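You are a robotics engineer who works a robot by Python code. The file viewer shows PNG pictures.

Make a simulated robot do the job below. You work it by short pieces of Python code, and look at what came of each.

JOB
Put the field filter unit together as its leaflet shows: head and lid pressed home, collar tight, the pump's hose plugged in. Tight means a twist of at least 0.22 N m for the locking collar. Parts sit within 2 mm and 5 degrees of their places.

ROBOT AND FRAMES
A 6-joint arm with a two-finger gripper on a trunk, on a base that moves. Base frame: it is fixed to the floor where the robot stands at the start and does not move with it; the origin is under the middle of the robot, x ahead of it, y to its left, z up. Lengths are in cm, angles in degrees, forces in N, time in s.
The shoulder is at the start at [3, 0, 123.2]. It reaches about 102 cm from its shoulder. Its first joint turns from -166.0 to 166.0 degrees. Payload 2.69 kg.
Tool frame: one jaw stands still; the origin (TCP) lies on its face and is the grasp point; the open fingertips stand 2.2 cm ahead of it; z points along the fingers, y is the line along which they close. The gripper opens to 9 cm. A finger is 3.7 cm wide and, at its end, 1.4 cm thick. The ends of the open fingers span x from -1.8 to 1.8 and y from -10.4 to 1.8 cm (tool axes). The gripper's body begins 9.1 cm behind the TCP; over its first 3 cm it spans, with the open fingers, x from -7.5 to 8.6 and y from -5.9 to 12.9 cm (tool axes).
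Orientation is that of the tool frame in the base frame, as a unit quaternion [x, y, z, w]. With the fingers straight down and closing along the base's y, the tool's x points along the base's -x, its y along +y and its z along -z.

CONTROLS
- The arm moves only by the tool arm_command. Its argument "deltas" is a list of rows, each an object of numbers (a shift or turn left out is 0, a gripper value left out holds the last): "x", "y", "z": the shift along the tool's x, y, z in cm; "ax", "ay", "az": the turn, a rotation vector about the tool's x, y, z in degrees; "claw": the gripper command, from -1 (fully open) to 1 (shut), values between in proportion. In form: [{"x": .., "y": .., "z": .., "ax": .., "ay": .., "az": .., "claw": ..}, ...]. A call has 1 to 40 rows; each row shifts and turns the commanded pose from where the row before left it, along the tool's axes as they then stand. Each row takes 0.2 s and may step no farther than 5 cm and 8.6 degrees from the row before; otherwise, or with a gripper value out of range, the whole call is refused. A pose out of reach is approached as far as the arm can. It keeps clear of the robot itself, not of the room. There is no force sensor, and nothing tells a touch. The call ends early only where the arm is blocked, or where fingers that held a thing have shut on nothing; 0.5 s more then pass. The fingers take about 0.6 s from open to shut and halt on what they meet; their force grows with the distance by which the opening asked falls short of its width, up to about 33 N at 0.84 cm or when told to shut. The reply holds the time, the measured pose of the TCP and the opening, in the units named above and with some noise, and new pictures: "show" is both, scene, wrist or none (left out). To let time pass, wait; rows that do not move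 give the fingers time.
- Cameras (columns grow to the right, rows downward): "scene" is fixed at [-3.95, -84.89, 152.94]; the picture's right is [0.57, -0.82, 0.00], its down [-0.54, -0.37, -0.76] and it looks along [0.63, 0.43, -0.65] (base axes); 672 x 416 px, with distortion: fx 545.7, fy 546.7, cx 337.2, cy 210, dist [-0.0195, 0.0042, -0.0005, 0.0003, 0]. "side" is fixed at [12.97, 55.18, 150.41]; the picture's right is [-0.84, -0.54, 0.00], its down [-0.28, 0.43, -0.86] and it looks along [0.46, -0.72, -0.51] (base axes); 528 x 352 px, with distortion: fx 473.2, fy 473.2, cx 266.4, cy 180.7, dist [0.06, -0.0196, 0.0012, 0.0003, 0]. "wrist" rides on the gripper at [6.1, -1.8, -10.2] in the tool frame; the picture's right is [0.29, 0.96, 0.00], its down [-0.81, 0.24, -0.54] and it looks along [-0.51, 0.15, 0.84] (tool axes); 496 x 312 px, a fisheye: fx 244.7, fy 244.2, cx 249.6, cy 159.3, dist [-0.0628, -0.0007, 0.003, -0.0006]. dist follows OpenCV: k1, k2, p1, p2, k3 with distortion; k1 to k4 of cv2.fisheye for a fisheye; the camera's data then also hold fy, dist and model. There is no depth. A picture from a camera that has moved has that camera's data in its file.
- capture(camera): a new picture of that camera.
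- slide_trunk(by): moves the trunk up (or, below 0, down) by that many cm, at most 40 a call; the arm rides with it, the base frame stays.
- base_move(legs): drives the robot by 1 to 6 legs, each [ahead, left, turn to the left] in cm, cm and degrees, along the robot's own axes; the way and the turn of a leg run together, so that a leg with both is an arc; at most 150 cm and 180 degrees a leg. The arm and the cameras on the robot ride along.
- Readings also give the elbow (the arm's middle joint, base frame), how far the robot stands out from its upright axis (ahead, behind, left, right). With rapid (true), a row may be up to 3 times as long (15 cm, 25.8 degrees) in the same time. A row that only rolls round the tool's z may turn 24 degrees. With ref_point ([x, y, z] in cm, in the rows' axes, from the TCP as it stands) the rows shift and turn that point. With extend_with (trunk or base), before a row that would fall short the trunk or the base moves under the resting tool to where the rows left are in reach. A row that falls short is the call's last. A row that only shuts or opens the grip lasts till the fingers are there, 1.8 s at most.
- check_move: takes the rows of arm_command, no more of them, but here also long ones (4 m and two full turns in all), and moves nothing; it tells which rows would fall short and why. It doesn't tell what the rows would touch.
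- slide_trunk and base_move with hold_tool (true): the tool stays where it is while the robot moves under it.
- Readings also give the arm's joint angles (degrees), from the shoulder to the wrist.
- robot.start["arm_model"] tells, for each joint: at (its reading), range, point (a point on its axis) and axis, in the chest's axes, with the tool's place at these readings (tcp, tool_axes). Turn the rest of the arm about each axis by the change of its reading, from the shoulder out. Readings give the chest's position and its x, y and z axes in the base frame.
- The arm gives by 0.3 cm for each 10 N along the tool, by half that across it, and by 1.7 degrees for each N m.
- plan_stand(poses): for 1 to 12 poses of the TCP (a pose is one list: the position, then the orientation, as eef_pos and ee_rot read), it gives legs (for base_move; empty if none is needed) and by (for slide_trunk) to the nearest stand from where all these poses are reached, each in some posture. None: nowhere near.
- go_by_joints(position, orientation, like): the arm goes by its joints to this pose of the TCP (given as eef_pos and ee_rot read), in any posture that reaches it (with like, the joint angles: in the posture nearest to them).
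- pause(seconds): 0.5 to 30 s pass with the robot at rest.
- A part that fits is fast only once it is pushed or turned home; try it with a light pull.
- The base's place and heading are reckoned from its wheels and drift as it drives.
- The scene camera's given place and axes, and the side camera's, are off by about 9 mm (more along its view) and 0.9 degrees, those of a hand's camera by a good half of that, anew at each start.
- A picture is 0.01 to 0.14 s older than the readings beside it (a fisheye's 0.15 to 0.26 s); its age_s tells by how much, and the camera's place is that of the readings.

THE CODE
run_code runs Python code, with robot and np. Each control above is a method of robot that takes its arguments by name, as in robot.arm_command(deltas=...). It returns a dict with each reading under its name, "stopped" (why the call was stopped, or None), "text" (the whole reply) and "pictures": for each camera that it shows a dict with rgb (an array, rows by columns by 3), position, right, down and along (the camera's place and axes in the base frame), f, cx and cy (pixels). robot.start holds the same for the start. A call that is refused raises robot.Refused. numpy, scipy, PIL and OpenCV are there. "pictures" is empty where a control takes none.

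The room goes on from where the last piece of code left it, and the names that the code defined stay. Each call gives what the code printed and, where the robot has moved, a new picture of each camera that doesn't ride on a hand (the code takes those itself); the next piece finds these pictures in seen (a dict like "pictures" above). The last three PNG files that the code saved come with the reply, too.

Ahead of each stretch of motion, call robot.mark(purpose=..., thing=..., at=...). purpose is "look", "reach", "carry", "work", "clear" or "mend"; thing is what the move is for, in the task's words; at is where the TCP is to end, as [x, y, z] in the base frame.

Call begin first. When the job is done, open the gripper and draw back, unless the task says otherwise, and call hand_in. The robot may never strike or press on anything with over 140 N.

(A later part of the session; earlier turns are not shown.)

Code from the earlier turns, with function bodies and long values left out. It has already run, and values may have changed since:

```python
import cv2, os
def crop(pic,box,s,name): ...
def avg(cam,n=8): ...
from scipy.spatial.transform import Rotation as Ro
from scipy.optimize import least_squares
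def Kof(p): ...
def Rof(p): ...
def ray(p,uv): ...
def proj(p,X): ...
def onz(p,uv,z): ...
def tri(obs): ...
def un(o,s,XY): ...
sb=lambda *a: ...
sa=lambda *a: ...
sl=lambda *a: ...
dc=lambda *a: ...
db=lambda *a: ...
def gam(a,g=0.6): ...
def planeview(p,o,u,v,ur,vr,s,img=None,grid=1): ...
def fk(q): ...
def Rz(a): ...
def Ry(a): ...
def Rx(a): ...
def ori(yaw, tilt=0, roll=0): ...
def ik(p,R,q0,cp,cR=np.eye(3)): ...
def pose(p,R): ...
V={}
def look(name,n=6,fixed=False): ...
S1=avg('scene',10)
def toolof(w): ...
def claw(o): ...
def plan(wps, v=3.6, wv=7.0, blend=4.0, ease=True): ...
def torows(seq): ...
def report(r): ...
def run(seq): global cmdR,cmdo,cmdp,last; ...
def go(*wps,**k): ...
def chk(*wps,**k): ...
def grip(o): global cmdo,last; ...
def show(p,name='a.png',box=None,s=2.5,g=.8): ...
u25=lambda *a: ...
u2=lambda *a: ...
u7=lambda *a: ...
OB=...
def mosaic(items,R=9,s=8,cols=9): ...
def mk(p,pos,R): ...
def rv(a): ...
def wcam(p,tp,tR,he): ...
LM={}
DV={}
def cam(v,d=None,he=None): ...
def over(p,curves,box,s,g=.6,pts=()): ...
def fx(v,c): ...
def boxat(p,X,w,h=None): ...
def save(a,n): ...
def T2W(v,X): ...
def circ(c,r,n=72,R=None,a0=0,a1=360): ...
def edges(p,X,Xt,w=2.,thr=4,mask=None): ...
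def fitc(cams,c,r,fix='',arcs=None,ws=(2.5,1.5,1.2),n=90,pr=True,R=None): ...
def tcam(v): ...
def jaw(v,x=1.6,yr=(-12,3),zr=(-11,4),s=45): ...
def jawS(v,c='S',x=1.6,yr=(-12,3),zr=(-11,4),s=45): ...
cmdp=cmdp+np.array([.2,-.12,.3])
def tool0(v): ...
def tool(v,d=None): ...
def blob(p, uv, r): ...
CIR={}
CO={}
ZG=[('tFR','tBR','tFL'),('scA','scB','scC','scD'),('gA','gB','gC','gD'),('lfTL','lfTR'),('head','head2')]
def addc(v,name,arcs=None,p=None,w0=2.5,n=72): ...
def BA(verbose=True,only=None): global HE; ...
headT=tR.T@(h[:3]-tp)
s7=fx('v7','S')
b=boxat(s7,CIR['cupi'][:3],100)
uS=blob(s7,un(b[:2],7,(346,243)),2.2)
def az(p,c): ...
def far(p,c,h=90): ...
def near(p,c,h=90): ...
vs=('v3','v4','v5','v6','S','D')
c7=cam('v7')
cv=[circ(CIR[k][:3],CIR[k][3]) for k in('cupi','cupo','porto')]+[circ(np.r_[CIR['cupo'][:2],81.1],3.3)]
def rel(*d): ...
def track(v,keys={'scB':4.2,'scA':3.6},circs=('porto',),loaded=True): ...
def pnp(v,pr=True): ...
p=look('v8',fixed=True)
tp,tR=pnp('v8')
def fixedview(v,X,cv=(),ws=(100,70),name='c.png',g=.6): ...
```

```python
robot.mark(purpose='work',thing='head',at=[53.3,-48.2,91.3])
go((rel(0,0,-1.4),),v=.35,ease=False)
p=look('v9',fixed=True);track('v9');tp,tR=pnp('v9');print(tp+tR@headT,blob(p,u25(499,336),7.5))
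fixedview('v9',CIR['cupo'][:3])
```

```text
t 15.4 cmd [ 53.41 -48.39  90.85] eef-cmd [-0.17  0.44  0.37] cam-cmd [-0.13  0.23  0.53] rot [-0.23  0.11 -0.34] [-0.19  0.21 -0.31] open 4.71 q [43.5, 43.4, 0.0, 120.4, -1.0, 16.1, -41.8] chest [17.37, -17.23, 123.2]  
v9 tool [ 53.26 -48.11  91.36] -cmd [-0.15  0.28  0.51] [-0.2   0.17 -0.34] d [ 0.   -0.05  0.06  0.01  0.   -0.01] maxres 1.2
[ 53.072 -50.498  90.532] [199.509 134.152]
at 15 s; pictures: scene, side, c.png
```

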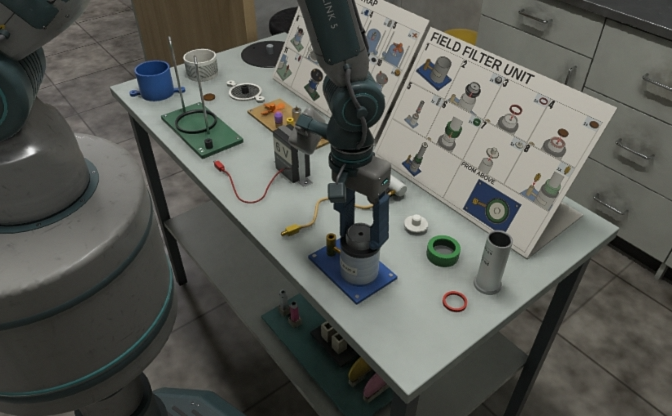

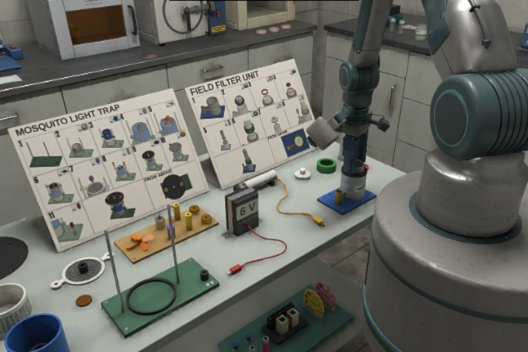

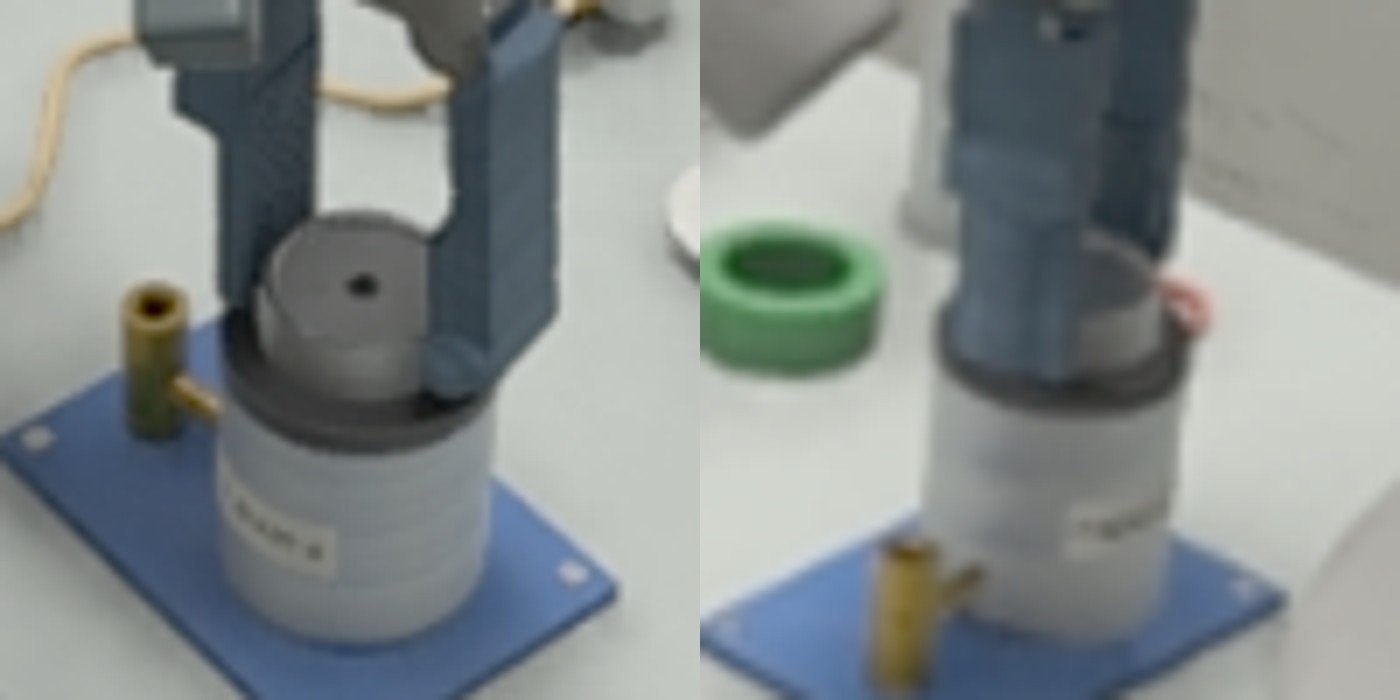

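```python
go((rel(0,0,-.5),),v=.25,ease=False)
p=look('v10',fixed=True);track('v10');tp,tR=pnp('v10');print(tp+tR@headT,blob(p,u25(499,336),7.5))
def holeS(v):
    s=fx(v,'S');return blob(s,proj(s,(53.07,-50.5,90.5))[0],2.2)
print(holeS('v9'),holeS('v10'))
fixedview('v10',CIR['cupo'][:3],ws=(70,45))
```

```text
t 16.0 cmd [ 53.41 -48.39  90.35] eef-cmd [-0.28  0.35  0.9 ] cam-cmd [-0.1   0.36  1.06] rot [-1.03  0.11 -0.11] [-1.    0.03 -0.31] open 4.71 q [43.2, 43.5, 0.0, 120.6, -2.9, 15.3, -39.8] chest [17.33, -17.13, 123.17]  
v10 tool [ 53.27 -48.03  91.33] -cmd [-0.14  0.36  0.98] [-0.96  0.07 -0.35] d [ 0.05  0.01 -0.    0.05  0.   -0.13] maxres 0.8
[ 53.078 -50.432  90.535] [199.433 134.168]
[360.422 233.383] [360.425 233.393]
at 16 s; pictures: scene, side, c.png
```

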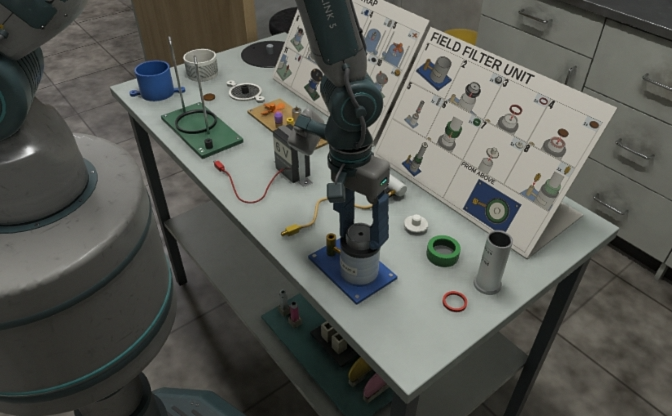

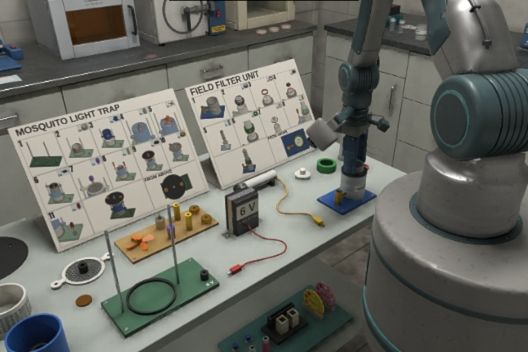

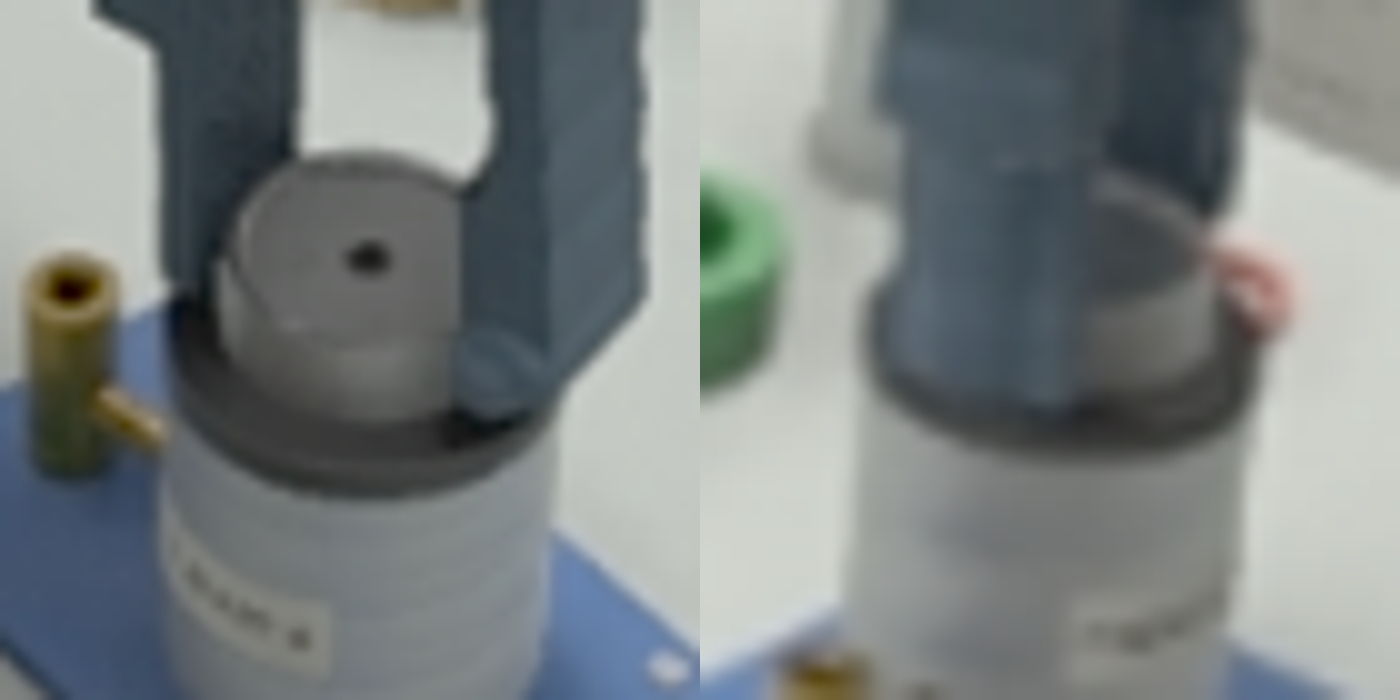

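```python
go((rel(0,0,1.38),),v=.5,ease=False)
p=look('v11',fixed=True);track('v11');tp,tR=pnp('v11');print(tp+tR@headT,blob(p,u25(499,336),7.5),holeS('v11'))
# ring geometry from earlier views
vs=('v3','v4','v7','S','v2');cs=[cam(v) for v in vs];c0=np.array([57.1,-67.35,80.8])
rt=fitc(cs,c0,2.1,arcs=[far(c,c0,180 if v=='v4' else 90) for v,c in zip(vs,cs)],ws=(1.2,1,1))
rb=fitc(cs,np.r_[rt[:2],80.35],rt[3],fix='xyr',arcs=[near(c,c0,70) for c in cs],ws=(1.2,1,1))
ri=fitc(cs,rt[:3],1.65,fix='xyz',arcs=[near(c,c0,80) for c in cs],ws=(1.2,1,1))
save(over(cam('v4'),[circ(x[:3],x[3],48) for x in(rt,rb,ri)],(125,175,195,235),14),'a.png')
d0=LM['disc'];cs=[cam('D'),cam('S')]
dt=fitc(cs,d0,1.55,arcs=[far(c,d0,100) for c in cs],ws=(1.2,1,1));dbm=fitc(cs,dt[:3]-(0,0,.3),dt[3],fix='xyr',arcs=[near(c,d0,70) for c in cs],ws=(1.2,1,1))
```

```text
t 16.9 cmd [ 53.41 -48.39  91.73] eef-cmd [-0.28  0.33 -0.48] cam-cmd [-0.21  0.24 -0.37] rot [-0.8   0.34 -0.11] [-0.75  0.32 -0.3 ] open 4.71 q [43.2, 43.1, 0.0, 121.1, -2.9, 15.3, -39.9] chest [17.63, -17.38, 123.24]  
v11 tool [ 53.27 -48.13  91.28] -cmd [-0.14  0.26 -0.45] [-0.8   0.3  -0.22] d [ 0.11 -0.03 -0.02 -0.02 -0.03 -0.01] maxres 1.0
[ 53.085 -50.531  90.484] [199.473 134.553] [360.439 233.4  ]
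fit [ 57.203 -67.363  80.923   2.051] mad 0.13 n [45, 87, 45, 44, 38]
fit [ 57.203 -67.363  80.355   2.051] mad 0.13 n [35, 35, 35, 36, 35]
fit [ 57.203 -67.363  80.923   1.682] mad 0.25 n [40, 37, 40, 27, 30]
fit [82.541 15.772 80.928  1.518] mad 0.11 n [50, 50]
fit [82.541 15.772 80.477  1.518] mad 0.12 n [35, 35]
at 17 s; pictures: scene, side, a.png
```

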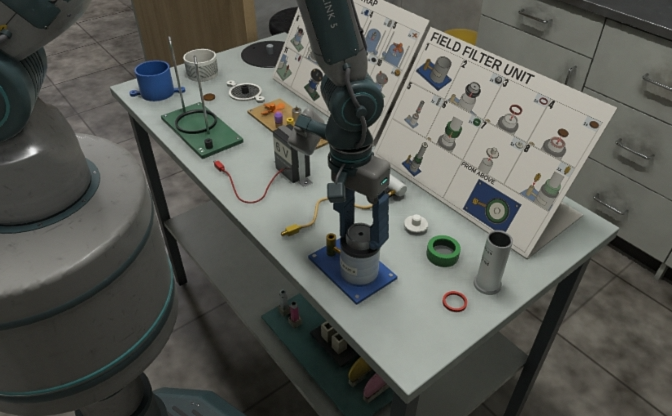

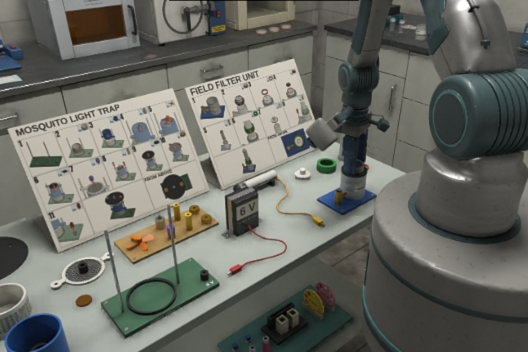

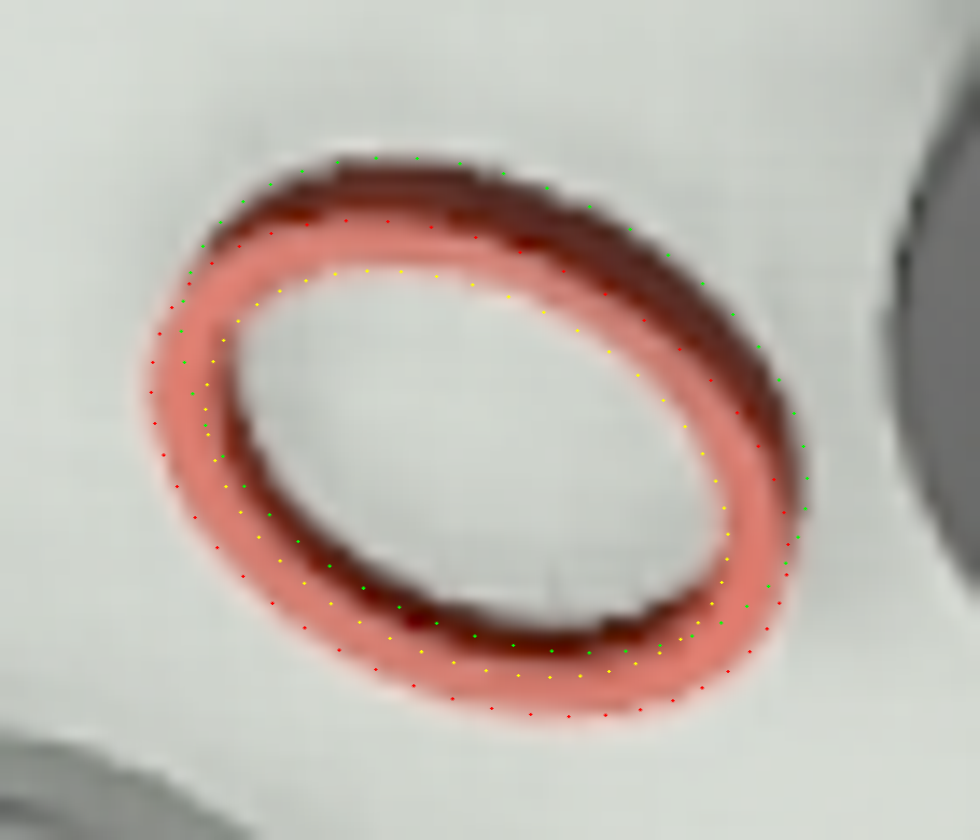

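```python
PIV=np.array([-5.2,-8.8])
def jawR(o): # rotation of moving jaw about tool x, parallel at 4.7
    return Rx((o-4.7)/10.2*57.3)
def faceview(v,c,moving,s=55):
    if c=='W': p=tcam(v);tp=np.zeros(3);tR=np.eye(3)
    else: p=fx(v,c);tp,tR=tool(v)
    if moving:
        J=jawR(V[v]['open']);pv=np.r_[0,PIV];o=pv+J@(np.array([0,-4.8,0])-pv)
    else: J=np.eye(3);o=np.zeros(3)
    a=planeview(p,tp+tR@o,tR@J[:,0],tR@J[:,2],(-3,3),(-5,4),s,np.clip(255*(p['f32']/130.)**.6,0,255).astype(np.uint8));cv2.putText(a,v+c+str(moving),(100,40),0,.6,(255,0,255),2);return a
save(np.vstack([np.hstack([faceview('v4','W',1),faceview('v4','D',1),faceview('v3','D',1),faceview('v3','W',1)]),np.hstack([faceview('v3','W',0),faceview('v1','S',0),faceview('v3','S',0),faceview('v3','D',0)])]),'a.png')
a=np.clip(255*(V['v3']['f32']/110.)**.7,0,255).astype(np.uint8);crop(a,(60,70,150,200),8,'b.png')
a=np.clip(255*(S1['f32']/130.)**.7,0,255).astype(np.uint8);crop(a,(345,260,425,380),9,'c.png')
```

```text
at 17 s; pictures: a.png, b.png, c.png
```

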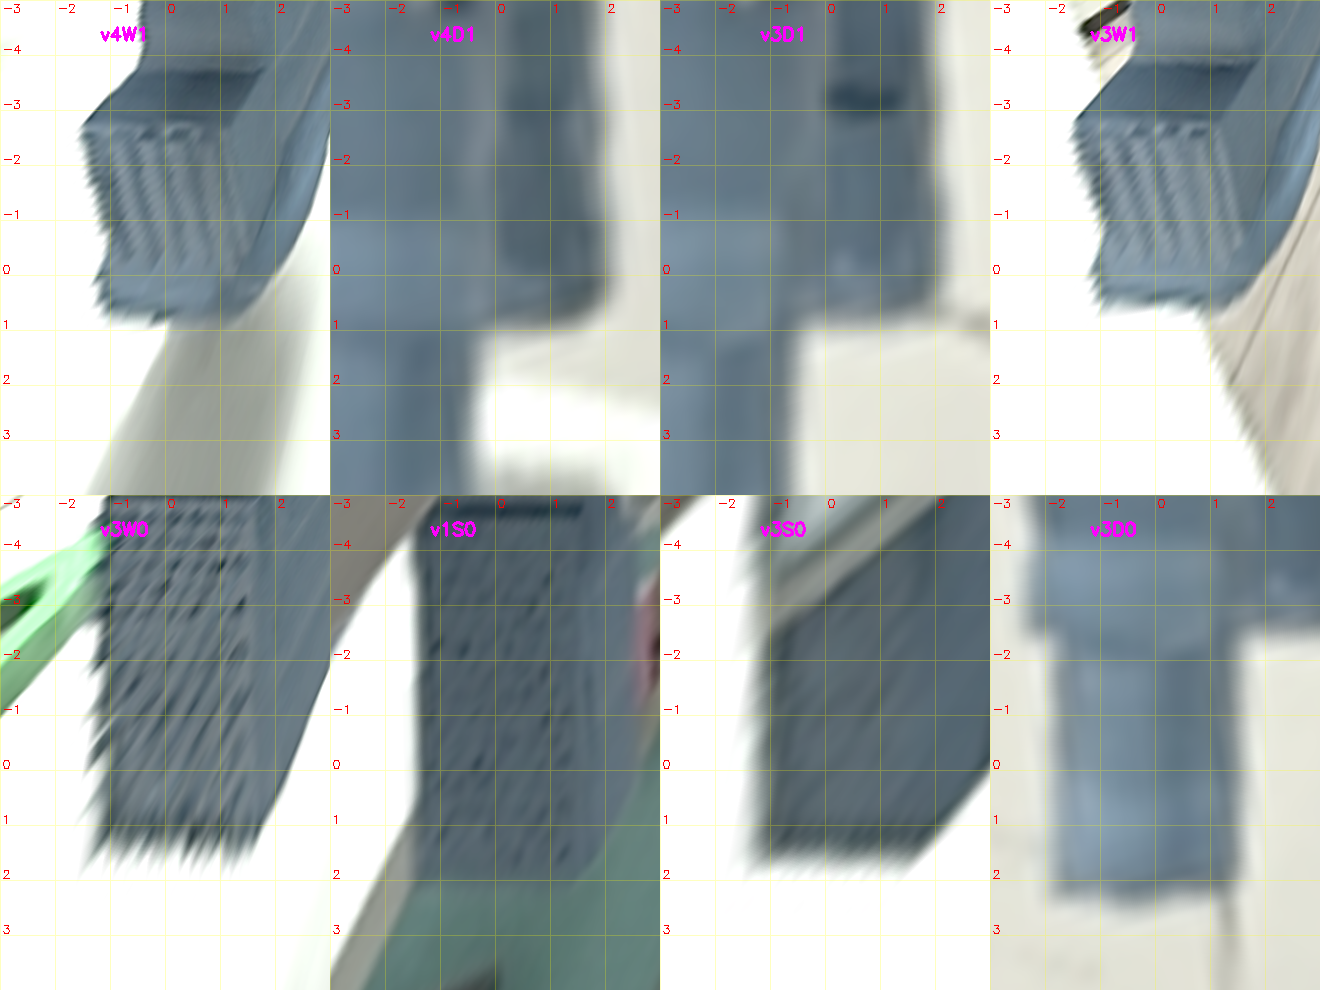

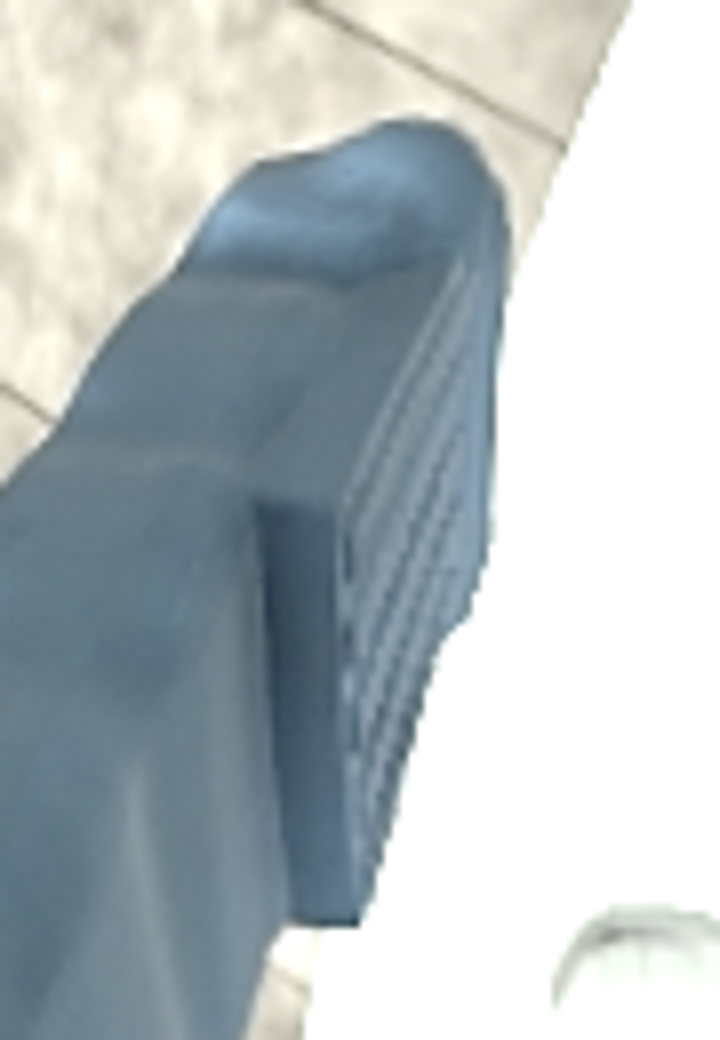

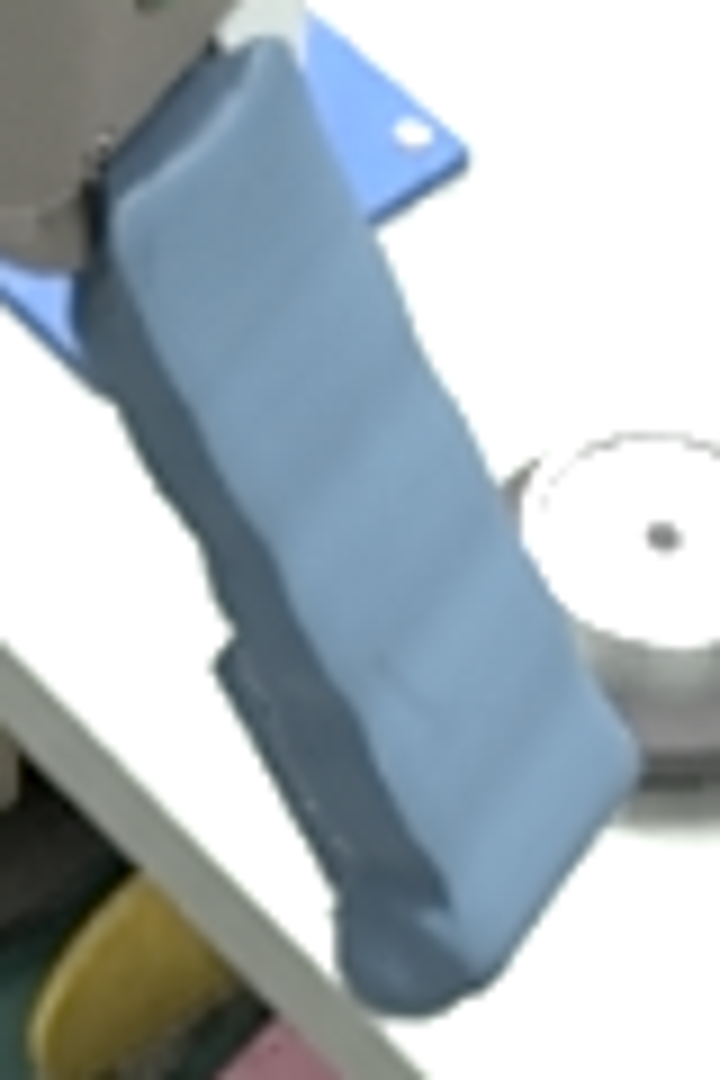

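```python
def tview(v,c):
    if c=='W': return tcam(v)
    p=cam('S') if v=='v0' else fx(v,c);tp,tR=tool(v);return mk(p,tR.T@(p['position']-tp),tR.T@Rof(p))
def sphR(p,c):
    d=c-p['position'];d/=np.linalg.norm(d);a=np.array([1.,0,0]);a-=d*(a@d);a/=np.linalg.norm(a);return np.c_[a,np.cross(d,a),d]
def fitsph(p,c,r,arc,fixr=True,ws=(3,1.5,1)):
    c=np.array(c,float)
    for w in ws:
        R=sphR(p,c);A=np.radians(np.arange(*arc,5));U=np.c_[np.cos(A),np.sin(A),0*A]@R.T;Tn=np.c_[-np.sin(A),np.cos(A),0*A]@R.T
        e,nn,ok=edges(p,c+r*U,c+r*U+.01*Tn,w);U=U[ok]
        s=least_squares(lambda y:np.r_[((proj(p,c+R[:,:2]@y[:2]+(r+y[2])*U)-e)*nn).sum(1),y[2]*(1000 if fixr else .01)],np.zeros(3),loss='soft_l1',f_scale=.3)
        c=c+R[:,:2]@s.x[:2];r+=s.x[2]
    return c,r,np.median(abs(s.fun))
V['v0']['open']=9.
ims=[];SP={}
for v in('v1','v2','v3','v4'):
    o=V[v]['open'];yc=-(o+.7);c=np.array([1.15,yc,-8.8+np.sqrt(9.6**2-(yc+5.2)**2)]);obs=[]
    for k in 'WS':
        p=tview(v,k);cc,r,m=fitsph(p,c,.7,(-50,60) if k=='W' else (-60,60),ws=(5,2.5,1.5,1) if k=='W' else (3,1.5,1))
        d=cc-p['position'];print(v,k,o,'x=1.15:',p['position']+d*(1.15-p['position'][0])/d[0],'y=yc:',p['position']+d*(yc-p['position'][1])/d[1],round(m,2));obs.append((p,proj(p,cc)[0]))
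        w=50 if k=='W' else 50 if v=='v1' else 35
        c2_=cc*[-1,1,1];ims.append(cv2.resize(over(p,[circ(cc,r,36,sphR(p,cc)),circ(c2_,r,36,sphR(p,c2_))],boxat(p,cc,w),350/w,.5),(350,350)))
    print('   tri',tri(obs))
save(np.vstack([np.hstack(ims[0::2]),np.hstack(ims[1::2])]),'a.png')
```

```text
v1 W 9.0 x=1.15: [ 1.15  -9.821 -0.497] y=yc: [ 1.222 -9.7   -0.637] 0.12
v1 S 9.0 x=1.15: [ 1.15  -9.772 -0.335] y=yc: [ 0.986 -9.7   -0.062] 0.12
   tri (array([ 1.192, -9.809, -0.486]), [array([ 0.258, -0.78 ]), array([ 0.251, -0.413])])
v2 W 7.46 x=1.15: [ 1.15  -8.326  0.259] y=yc: [ 1.271 -8.16   0.005] 0.12
v2 S 7.46 x=1.15: [ 1.15  -8.229  0.177] y=yc: [ 0.941 -8.16   0.436] 0.13
   tri (array([ 1.205, -8.243,  0.123]), [array([-0.093,  0.155]), array([-0.051,  0.055])])
v3 W 6.73 x=1.15: [ 1.15  -7.548  0.527] y=yc: [ 1.247 -7.43   0.319] 0.13
v3 S 6.73 x=1.15: [ 1.15  -7.516  0.483] y=yc: [ 0.88  -7.43   0.815] 0.12
   tri (array([ 1.171, -7.519,  0.468]), [array([-0.073,  0.109]), array([-0.033,  0.033])])
v4 W 5.87 x=1.15: [ 1.15  -6.709  0.717] y=yc: [ 1.283 -6.57   0.425] 0.13
v4 S 5.87 x=1.15: [ 1.15  -6.627  0.647] y=yc: [ 0.967 -6.57   0.901] 0.13
   tri (array([ 1.211, -6.643,  0.571]), [array([-0.059,  0.095]), array([-0.026,  0.026])])
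at 17 s; pictures: a.png
```

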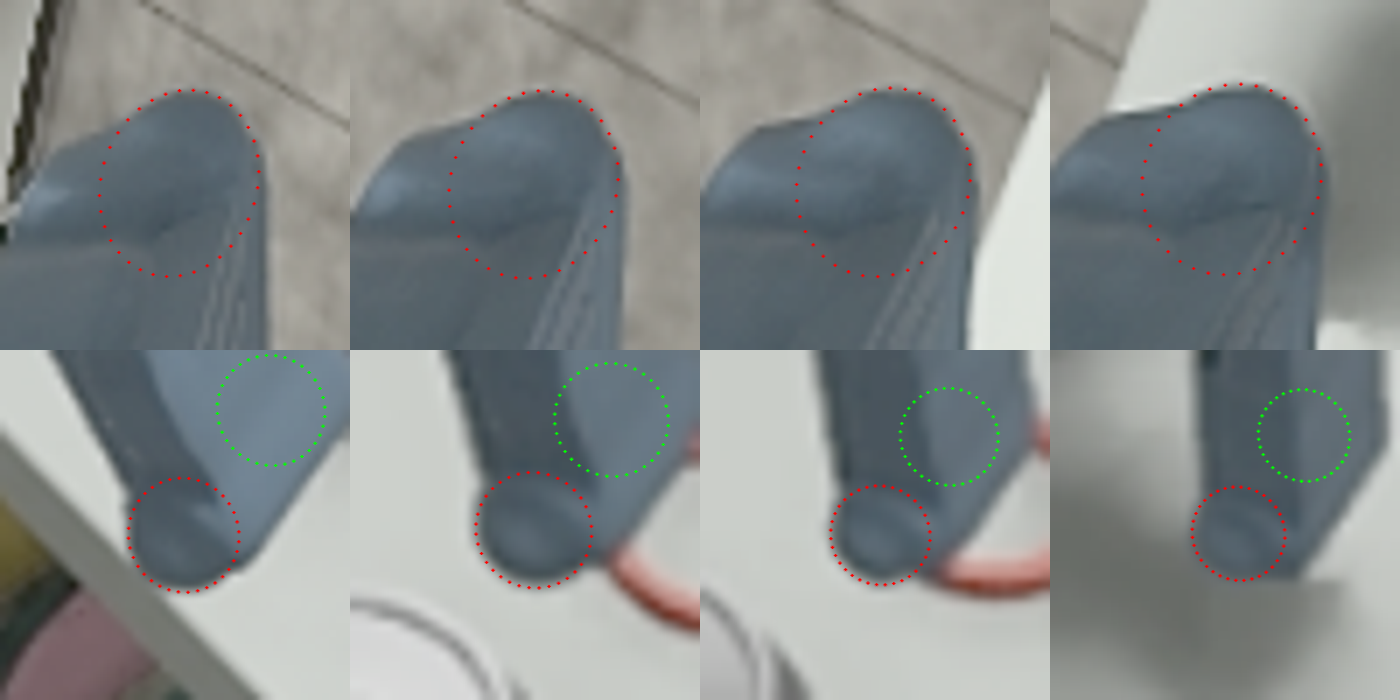

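```python
robot.mark(purpose='clear',thing='head',at=[53.3,-48,95])
grip(5.7)
TIP=np.array([0,0,2.2]);Rr=ori(0,0,-8)
ringc=np.array([57.2,-67.36,80.38])
pre=ringc+(0,2.4,1.6)-Rr@TIP
go((rel(0,.2,1),),(rel(0,.0,4.5),),v=2.5,blend=.5)
p=look('v12',fixed=True);show(p,'a.png')
robot.mark(purpose='reach',thing='red seal ring',at=list(pre-(0,.2,1.5)))
go(((55.8,-60,94.5),ori(0,0,-4),5.4),(pre+(0,0,4),Rr,5.0),(pre,Rr,4.9),v=3.3,blend=4)
p=look('v13',fixed=True);show(p,'b.png');fixedview('v13',ringc)
```

```text
t 17.6 cmd [ 53.41 -48.39  91.73] eef-cmd [-0.17  0.29 -0.23] cam-cmd [-0.12  0.3   0.08] rot [ 0.    0.11 -0.23] [ 0.09  0.09 -0.21] open 5.74 q [43.6, 42.8, 0.0, 120.7, -0.4, 16.5, -42.7] chest [17.6, -17.36, 123.28]  
t 18.8 cmd [ 53.41 -48.39  96.23] eef-cmd [-0.1   0.24 -0.34] cam-cmd [-0.04  0.05 -0.03] rot [-0.11  0.11 -0.23] [-0.    0.17 -0.28] open 5.74 q [43.7, 36.9, 0.0, 121.4, -0.4, 21.6, -42.7] chest [17.5, -17.26, 123.09]  
t 21.0 cmd [ 57.2  -65.27  84.16] eef-cmd [-0.05 -0.07 -0.29] cam-cmd [-0.03 -0.23 -0.08] rot [ 0.15 -0.11 -0.01] [ 0.1  -0.03 -0.01] open 5.01 q [54.9, 65.4, 0.0, 80.2, 7.3, 41.0, -60.3] chest [17.7, -17.5, 123.19]
at 21 s; pictures: scene, side, a.png, b.png, c.png
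```

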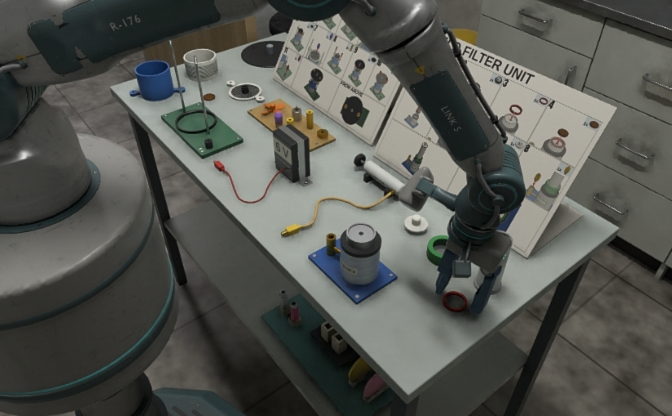

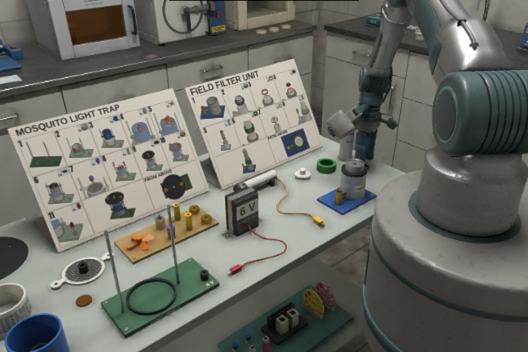

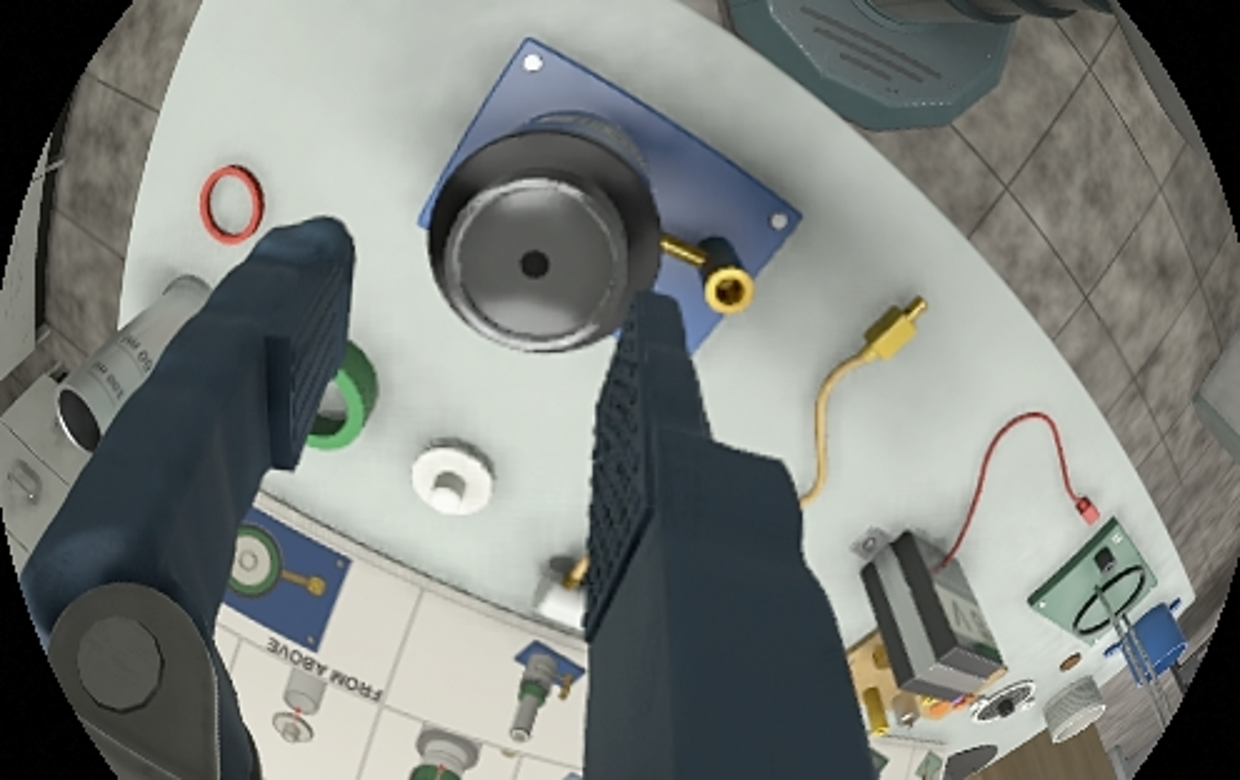

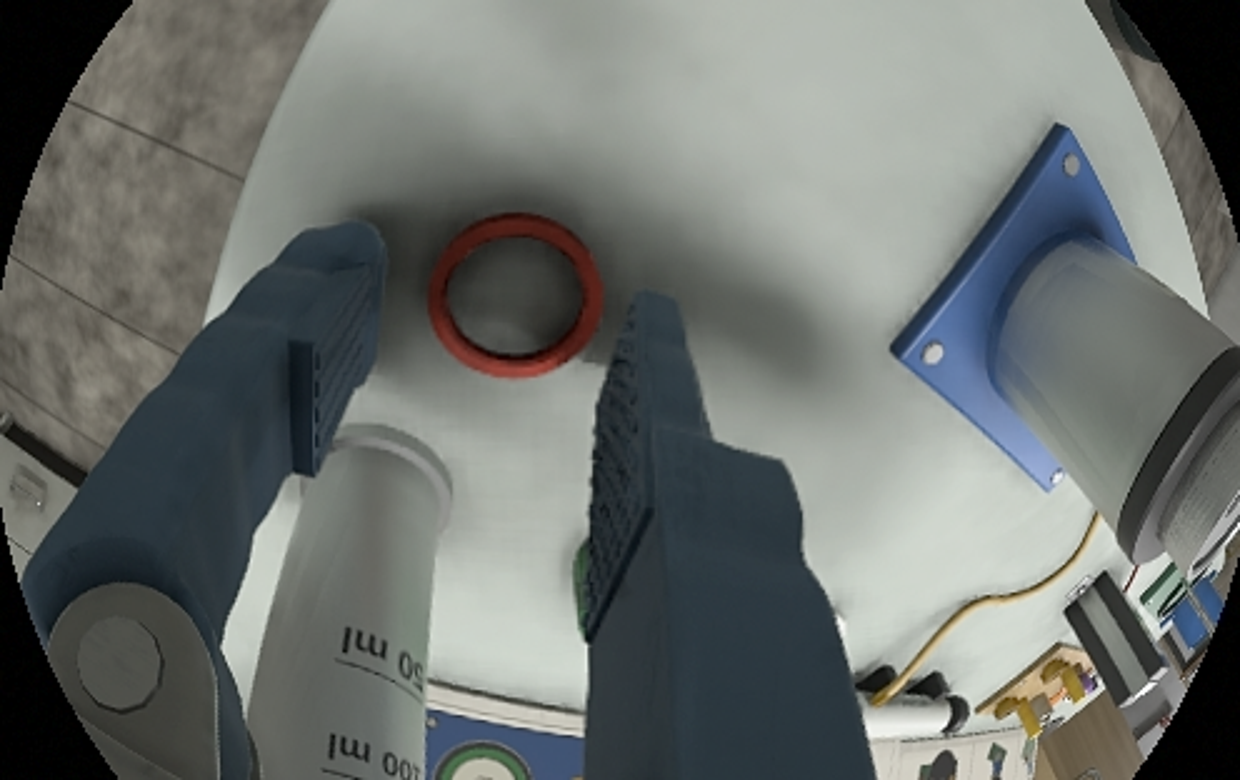

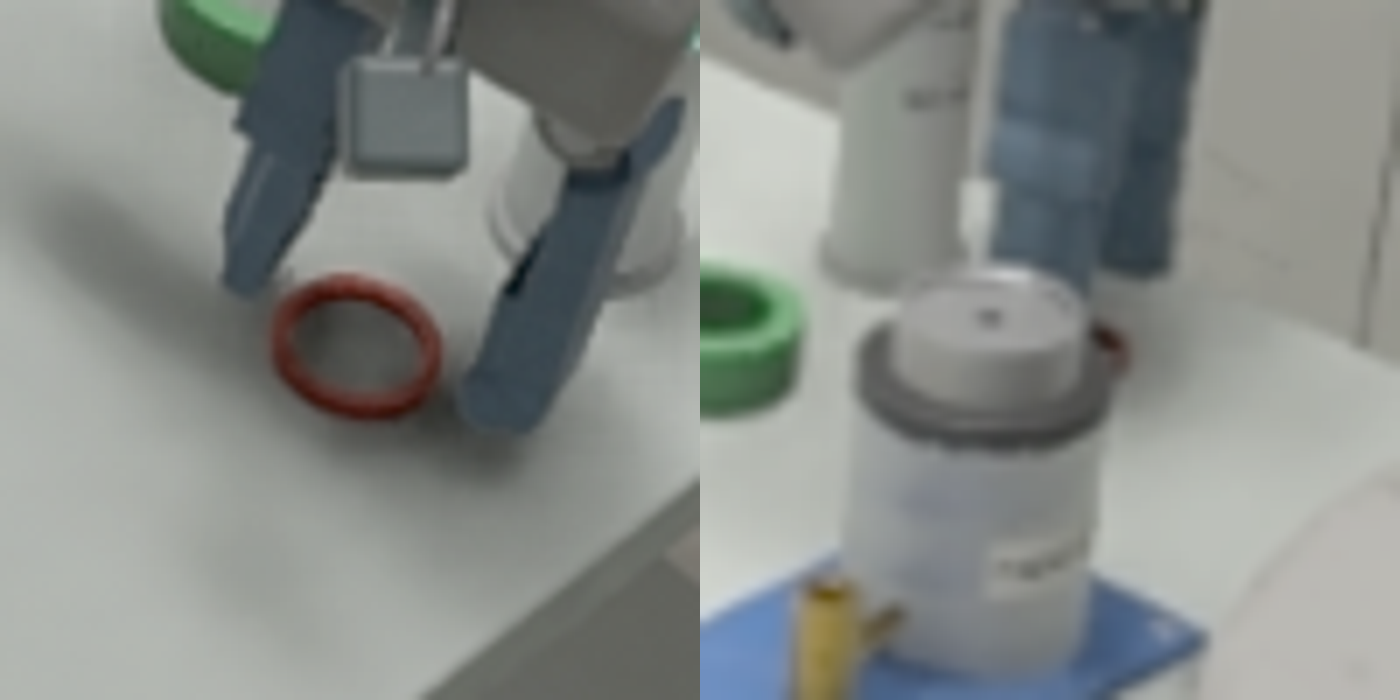

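```python
CIR['ringt']=rt.copy();CIR['ringb']=rb.copy()
track('v12');p=V['v12'];OB['v12'].update(hole=blob(p,u25(535,264),5.5),disc=u25(1070,662))
OB['v11']['hole']=blob(V['v11'],u25(499,336),7.5);OB['S']['hole']=holeS('v13')
d13=fx('v13','D');OB['D']['hole']=un(boxat(d13,ringc,70)[:2],10,(289,318))
p=V['v13'];p['loaded']=True;p.pop('t0',None)
OB['v13']=dict(scB=blob(p,u25(1071,164),3.7),scC=blob(p,u25(933,352),4.5))
for v in('v3','v4','v7','S','v2','v12','v13'):
    addc(v,'ringt',far(cam(v),ringc,180 if v=='v4' else 100),w0=3 if v=='v13' else 1.2);addc(v,'ringb',near(cam(v),ringc,70),w0=3 if v=='v13' else 1.2)
OB['D'].pop('head2');ZG[-1]=('head',)
for v in ('v8','v9','v10'): OB.pop(v);CO.pop((v,'porto'))
HE0=np.array([-.15,.22,.35,0,0,0.]);HES=np.array([.15,.1,.15,.35,.35,.35])
BA();print(LM['hole'],LM['scC'])
tp,tR=tool('v13');print('tip',tp+tR@TIP,'ring in tool',tR.T@(CIR['ringt'][:3]-tp))
save(over(cam('v13'),[circ(CIR[k][:3],CIR[k][3]) for k in('ringt','ringb')],(130,70,290,170),8),'a.png')
save(np.hstack([jaw('v13',1.4),jawS('v13',x=1.4)]),'b.png')
save(np.hstack([faceview('v13','W',1),faceview('v13','D',1),faceview('v12','D',1),faceview('v12','D',0)]),'c.png')
```

```text
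HE [-0.166  0.223  0.385 -0.184  0.019 -0.215] [0.144 0.097 0.139 0.084 0.08  0.117]
big [('v1 tBR', array([-1.,  0.])), ('v3 cupo', np.float64(0.61)), ('v4 cupo', np.float64(0.33)), ('v5 cupo', np.float64(0.31)), ('S cupo', np.float64(0.6))]
v11 [ 0.1  -0.02  0.02 -0.    0.01  0.01] ('tool-cmd', array([-0.14,  0.26, -0.4 ]), array([-0.78,  0.34, -0.2 ]))
v12 [-0.09 -0.02 -0.07 -0.03 -0.01  0.02] ('tool-cmd', array([-0.16,  0.12, -0.25]), array([-0.09,  0.13, -0.23]))
v13 [ 0.04  0.01  0.08  0.05  0.02 -0.04] ('tool-cmd', array([ 0.  , -0.14, -0.1 ]), array([ 0.17, -0.05, -0.06]))
{'cupi': [53.22, -50.48, 87.96, 3.01], 'coli': [66.06, -60.63, 82.61, 2.07], 'tubei': [64.27, -70.25, 91.32, 1.72], 'colo': [66.11, -60.62, 82.56, 2.96], 'ringt': [57.31, -67.33, 80.7, 2.06], 'ringb': [57.31, -67.32, 80.13, 2.05], 'porto': [54.27, -43.64, 84.98, 0.91], 'cupo': [53.13, -50.45, 88.06, 3.33]} {'scA': [51.82, -41.56, 80.99], 'scB': [48.29, -53.3, 80.98], 'tFR': [37.66, -69.12, 80.08], 'port': [54.12, -43.75, 85.38]}
[ 53.199 -50.519  90.402] [ 55.795 -55.522  80.987]
tip [ 57.205 -65.098  81.88 ] ring in tool [-0.103 -2.378  3.055]
at 21 s; pictures: a.png, b.png, c.png
```

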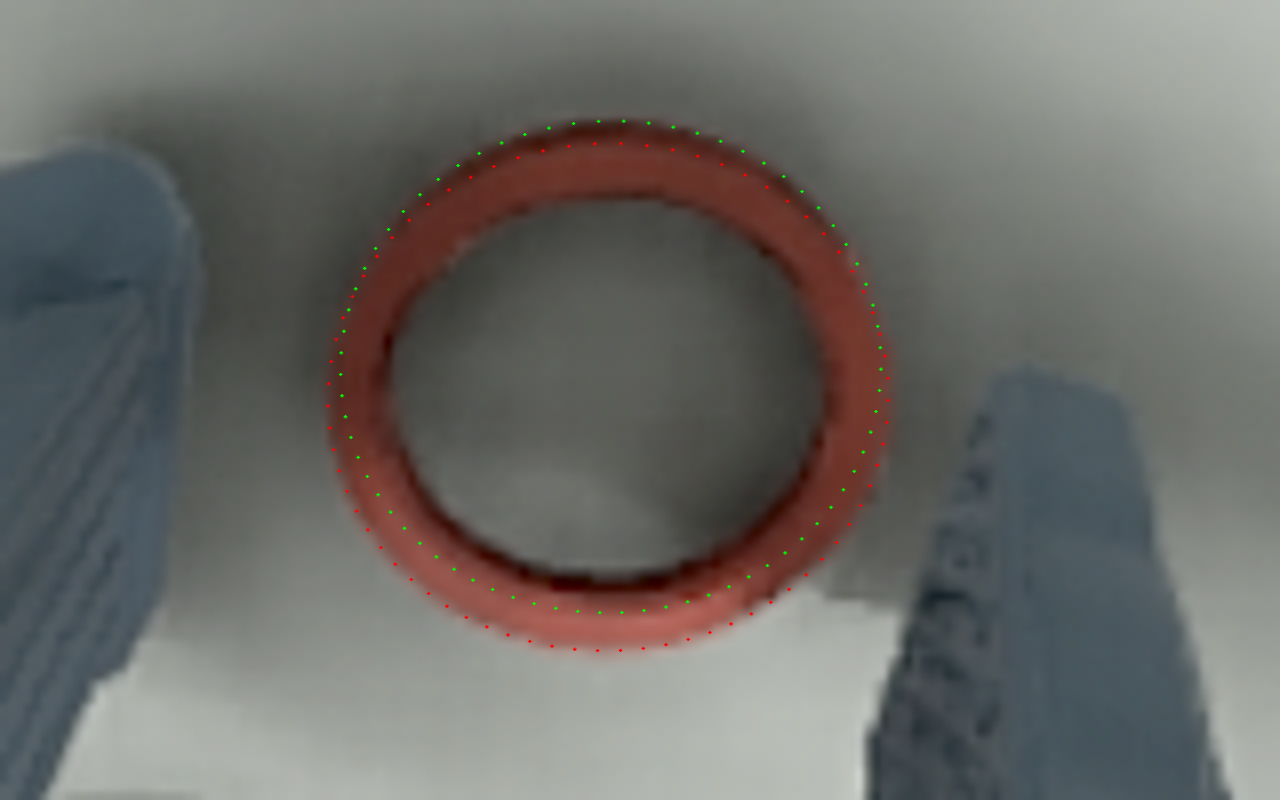

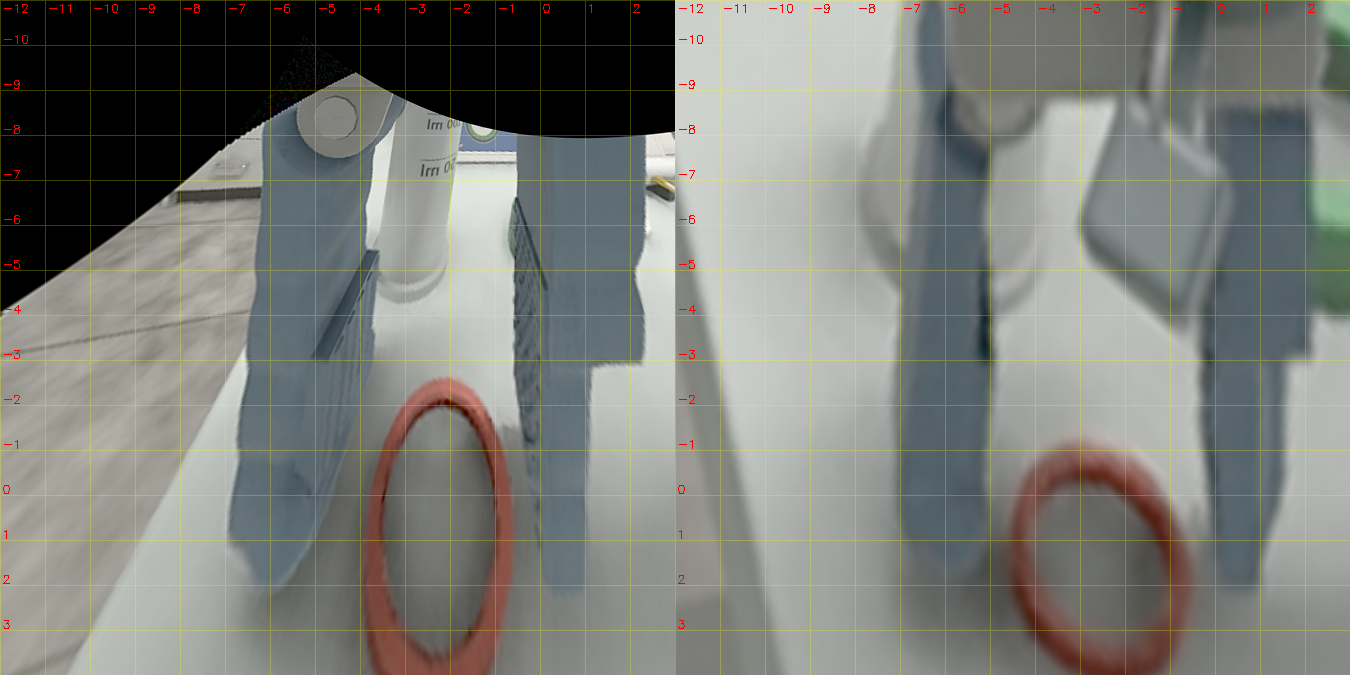

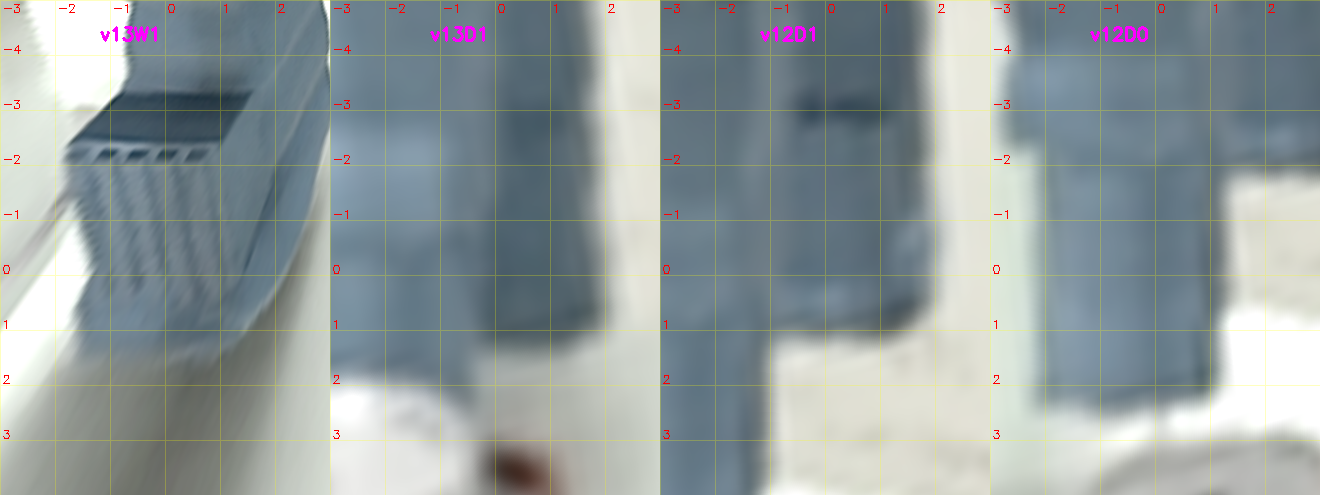

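```python
go((rel(.1,0,-1.75),None,4.6),v=.6)
def ringtrack(v):
    track(v,('scB','scC'),());addc(v,'ringt',[(-60,60)]);addc(v,'ringb',[(120,240)]);return pnp(v)
p=look('v14',fixed=True);show(p,'a.png');tp,tR=ringtrack('v14');print('tip',tp+tR@TIP,'ring in tool',tR.T@(CIR['ringt'][:3]-tp));fixedview('v14',ringc,ws=(60,50))
```

```text
t 22.2 cmd [ 57.3  -65.27  82.41] eef-cmd [-0.16  0.07  0.04] cam-cmd [-0.24  0.05  0.14] rot [-0.55  0.01 -0.11] [-0.49 -0.09 -0.18] open 4.64 q [54.7, 67.0, 0.0, 79.9, 7.0, 39.2, -59.8] chest [17.59, -17.5, 123.2]  
v14 tool [ 57.14 -65.23  82.64] -cmd [-0.16  0.03  0.23] [-0.42  0.01 -0.22] d [ 0.04 -0.02  0.14  0.1   0.05 -0.08] maxres 0.8
tip [ 57.145 -64.944  80.462] ring in tool [-0.171 -2.334  1.652]
at 22 s; pictures: scene, side, a.png, c.png
```

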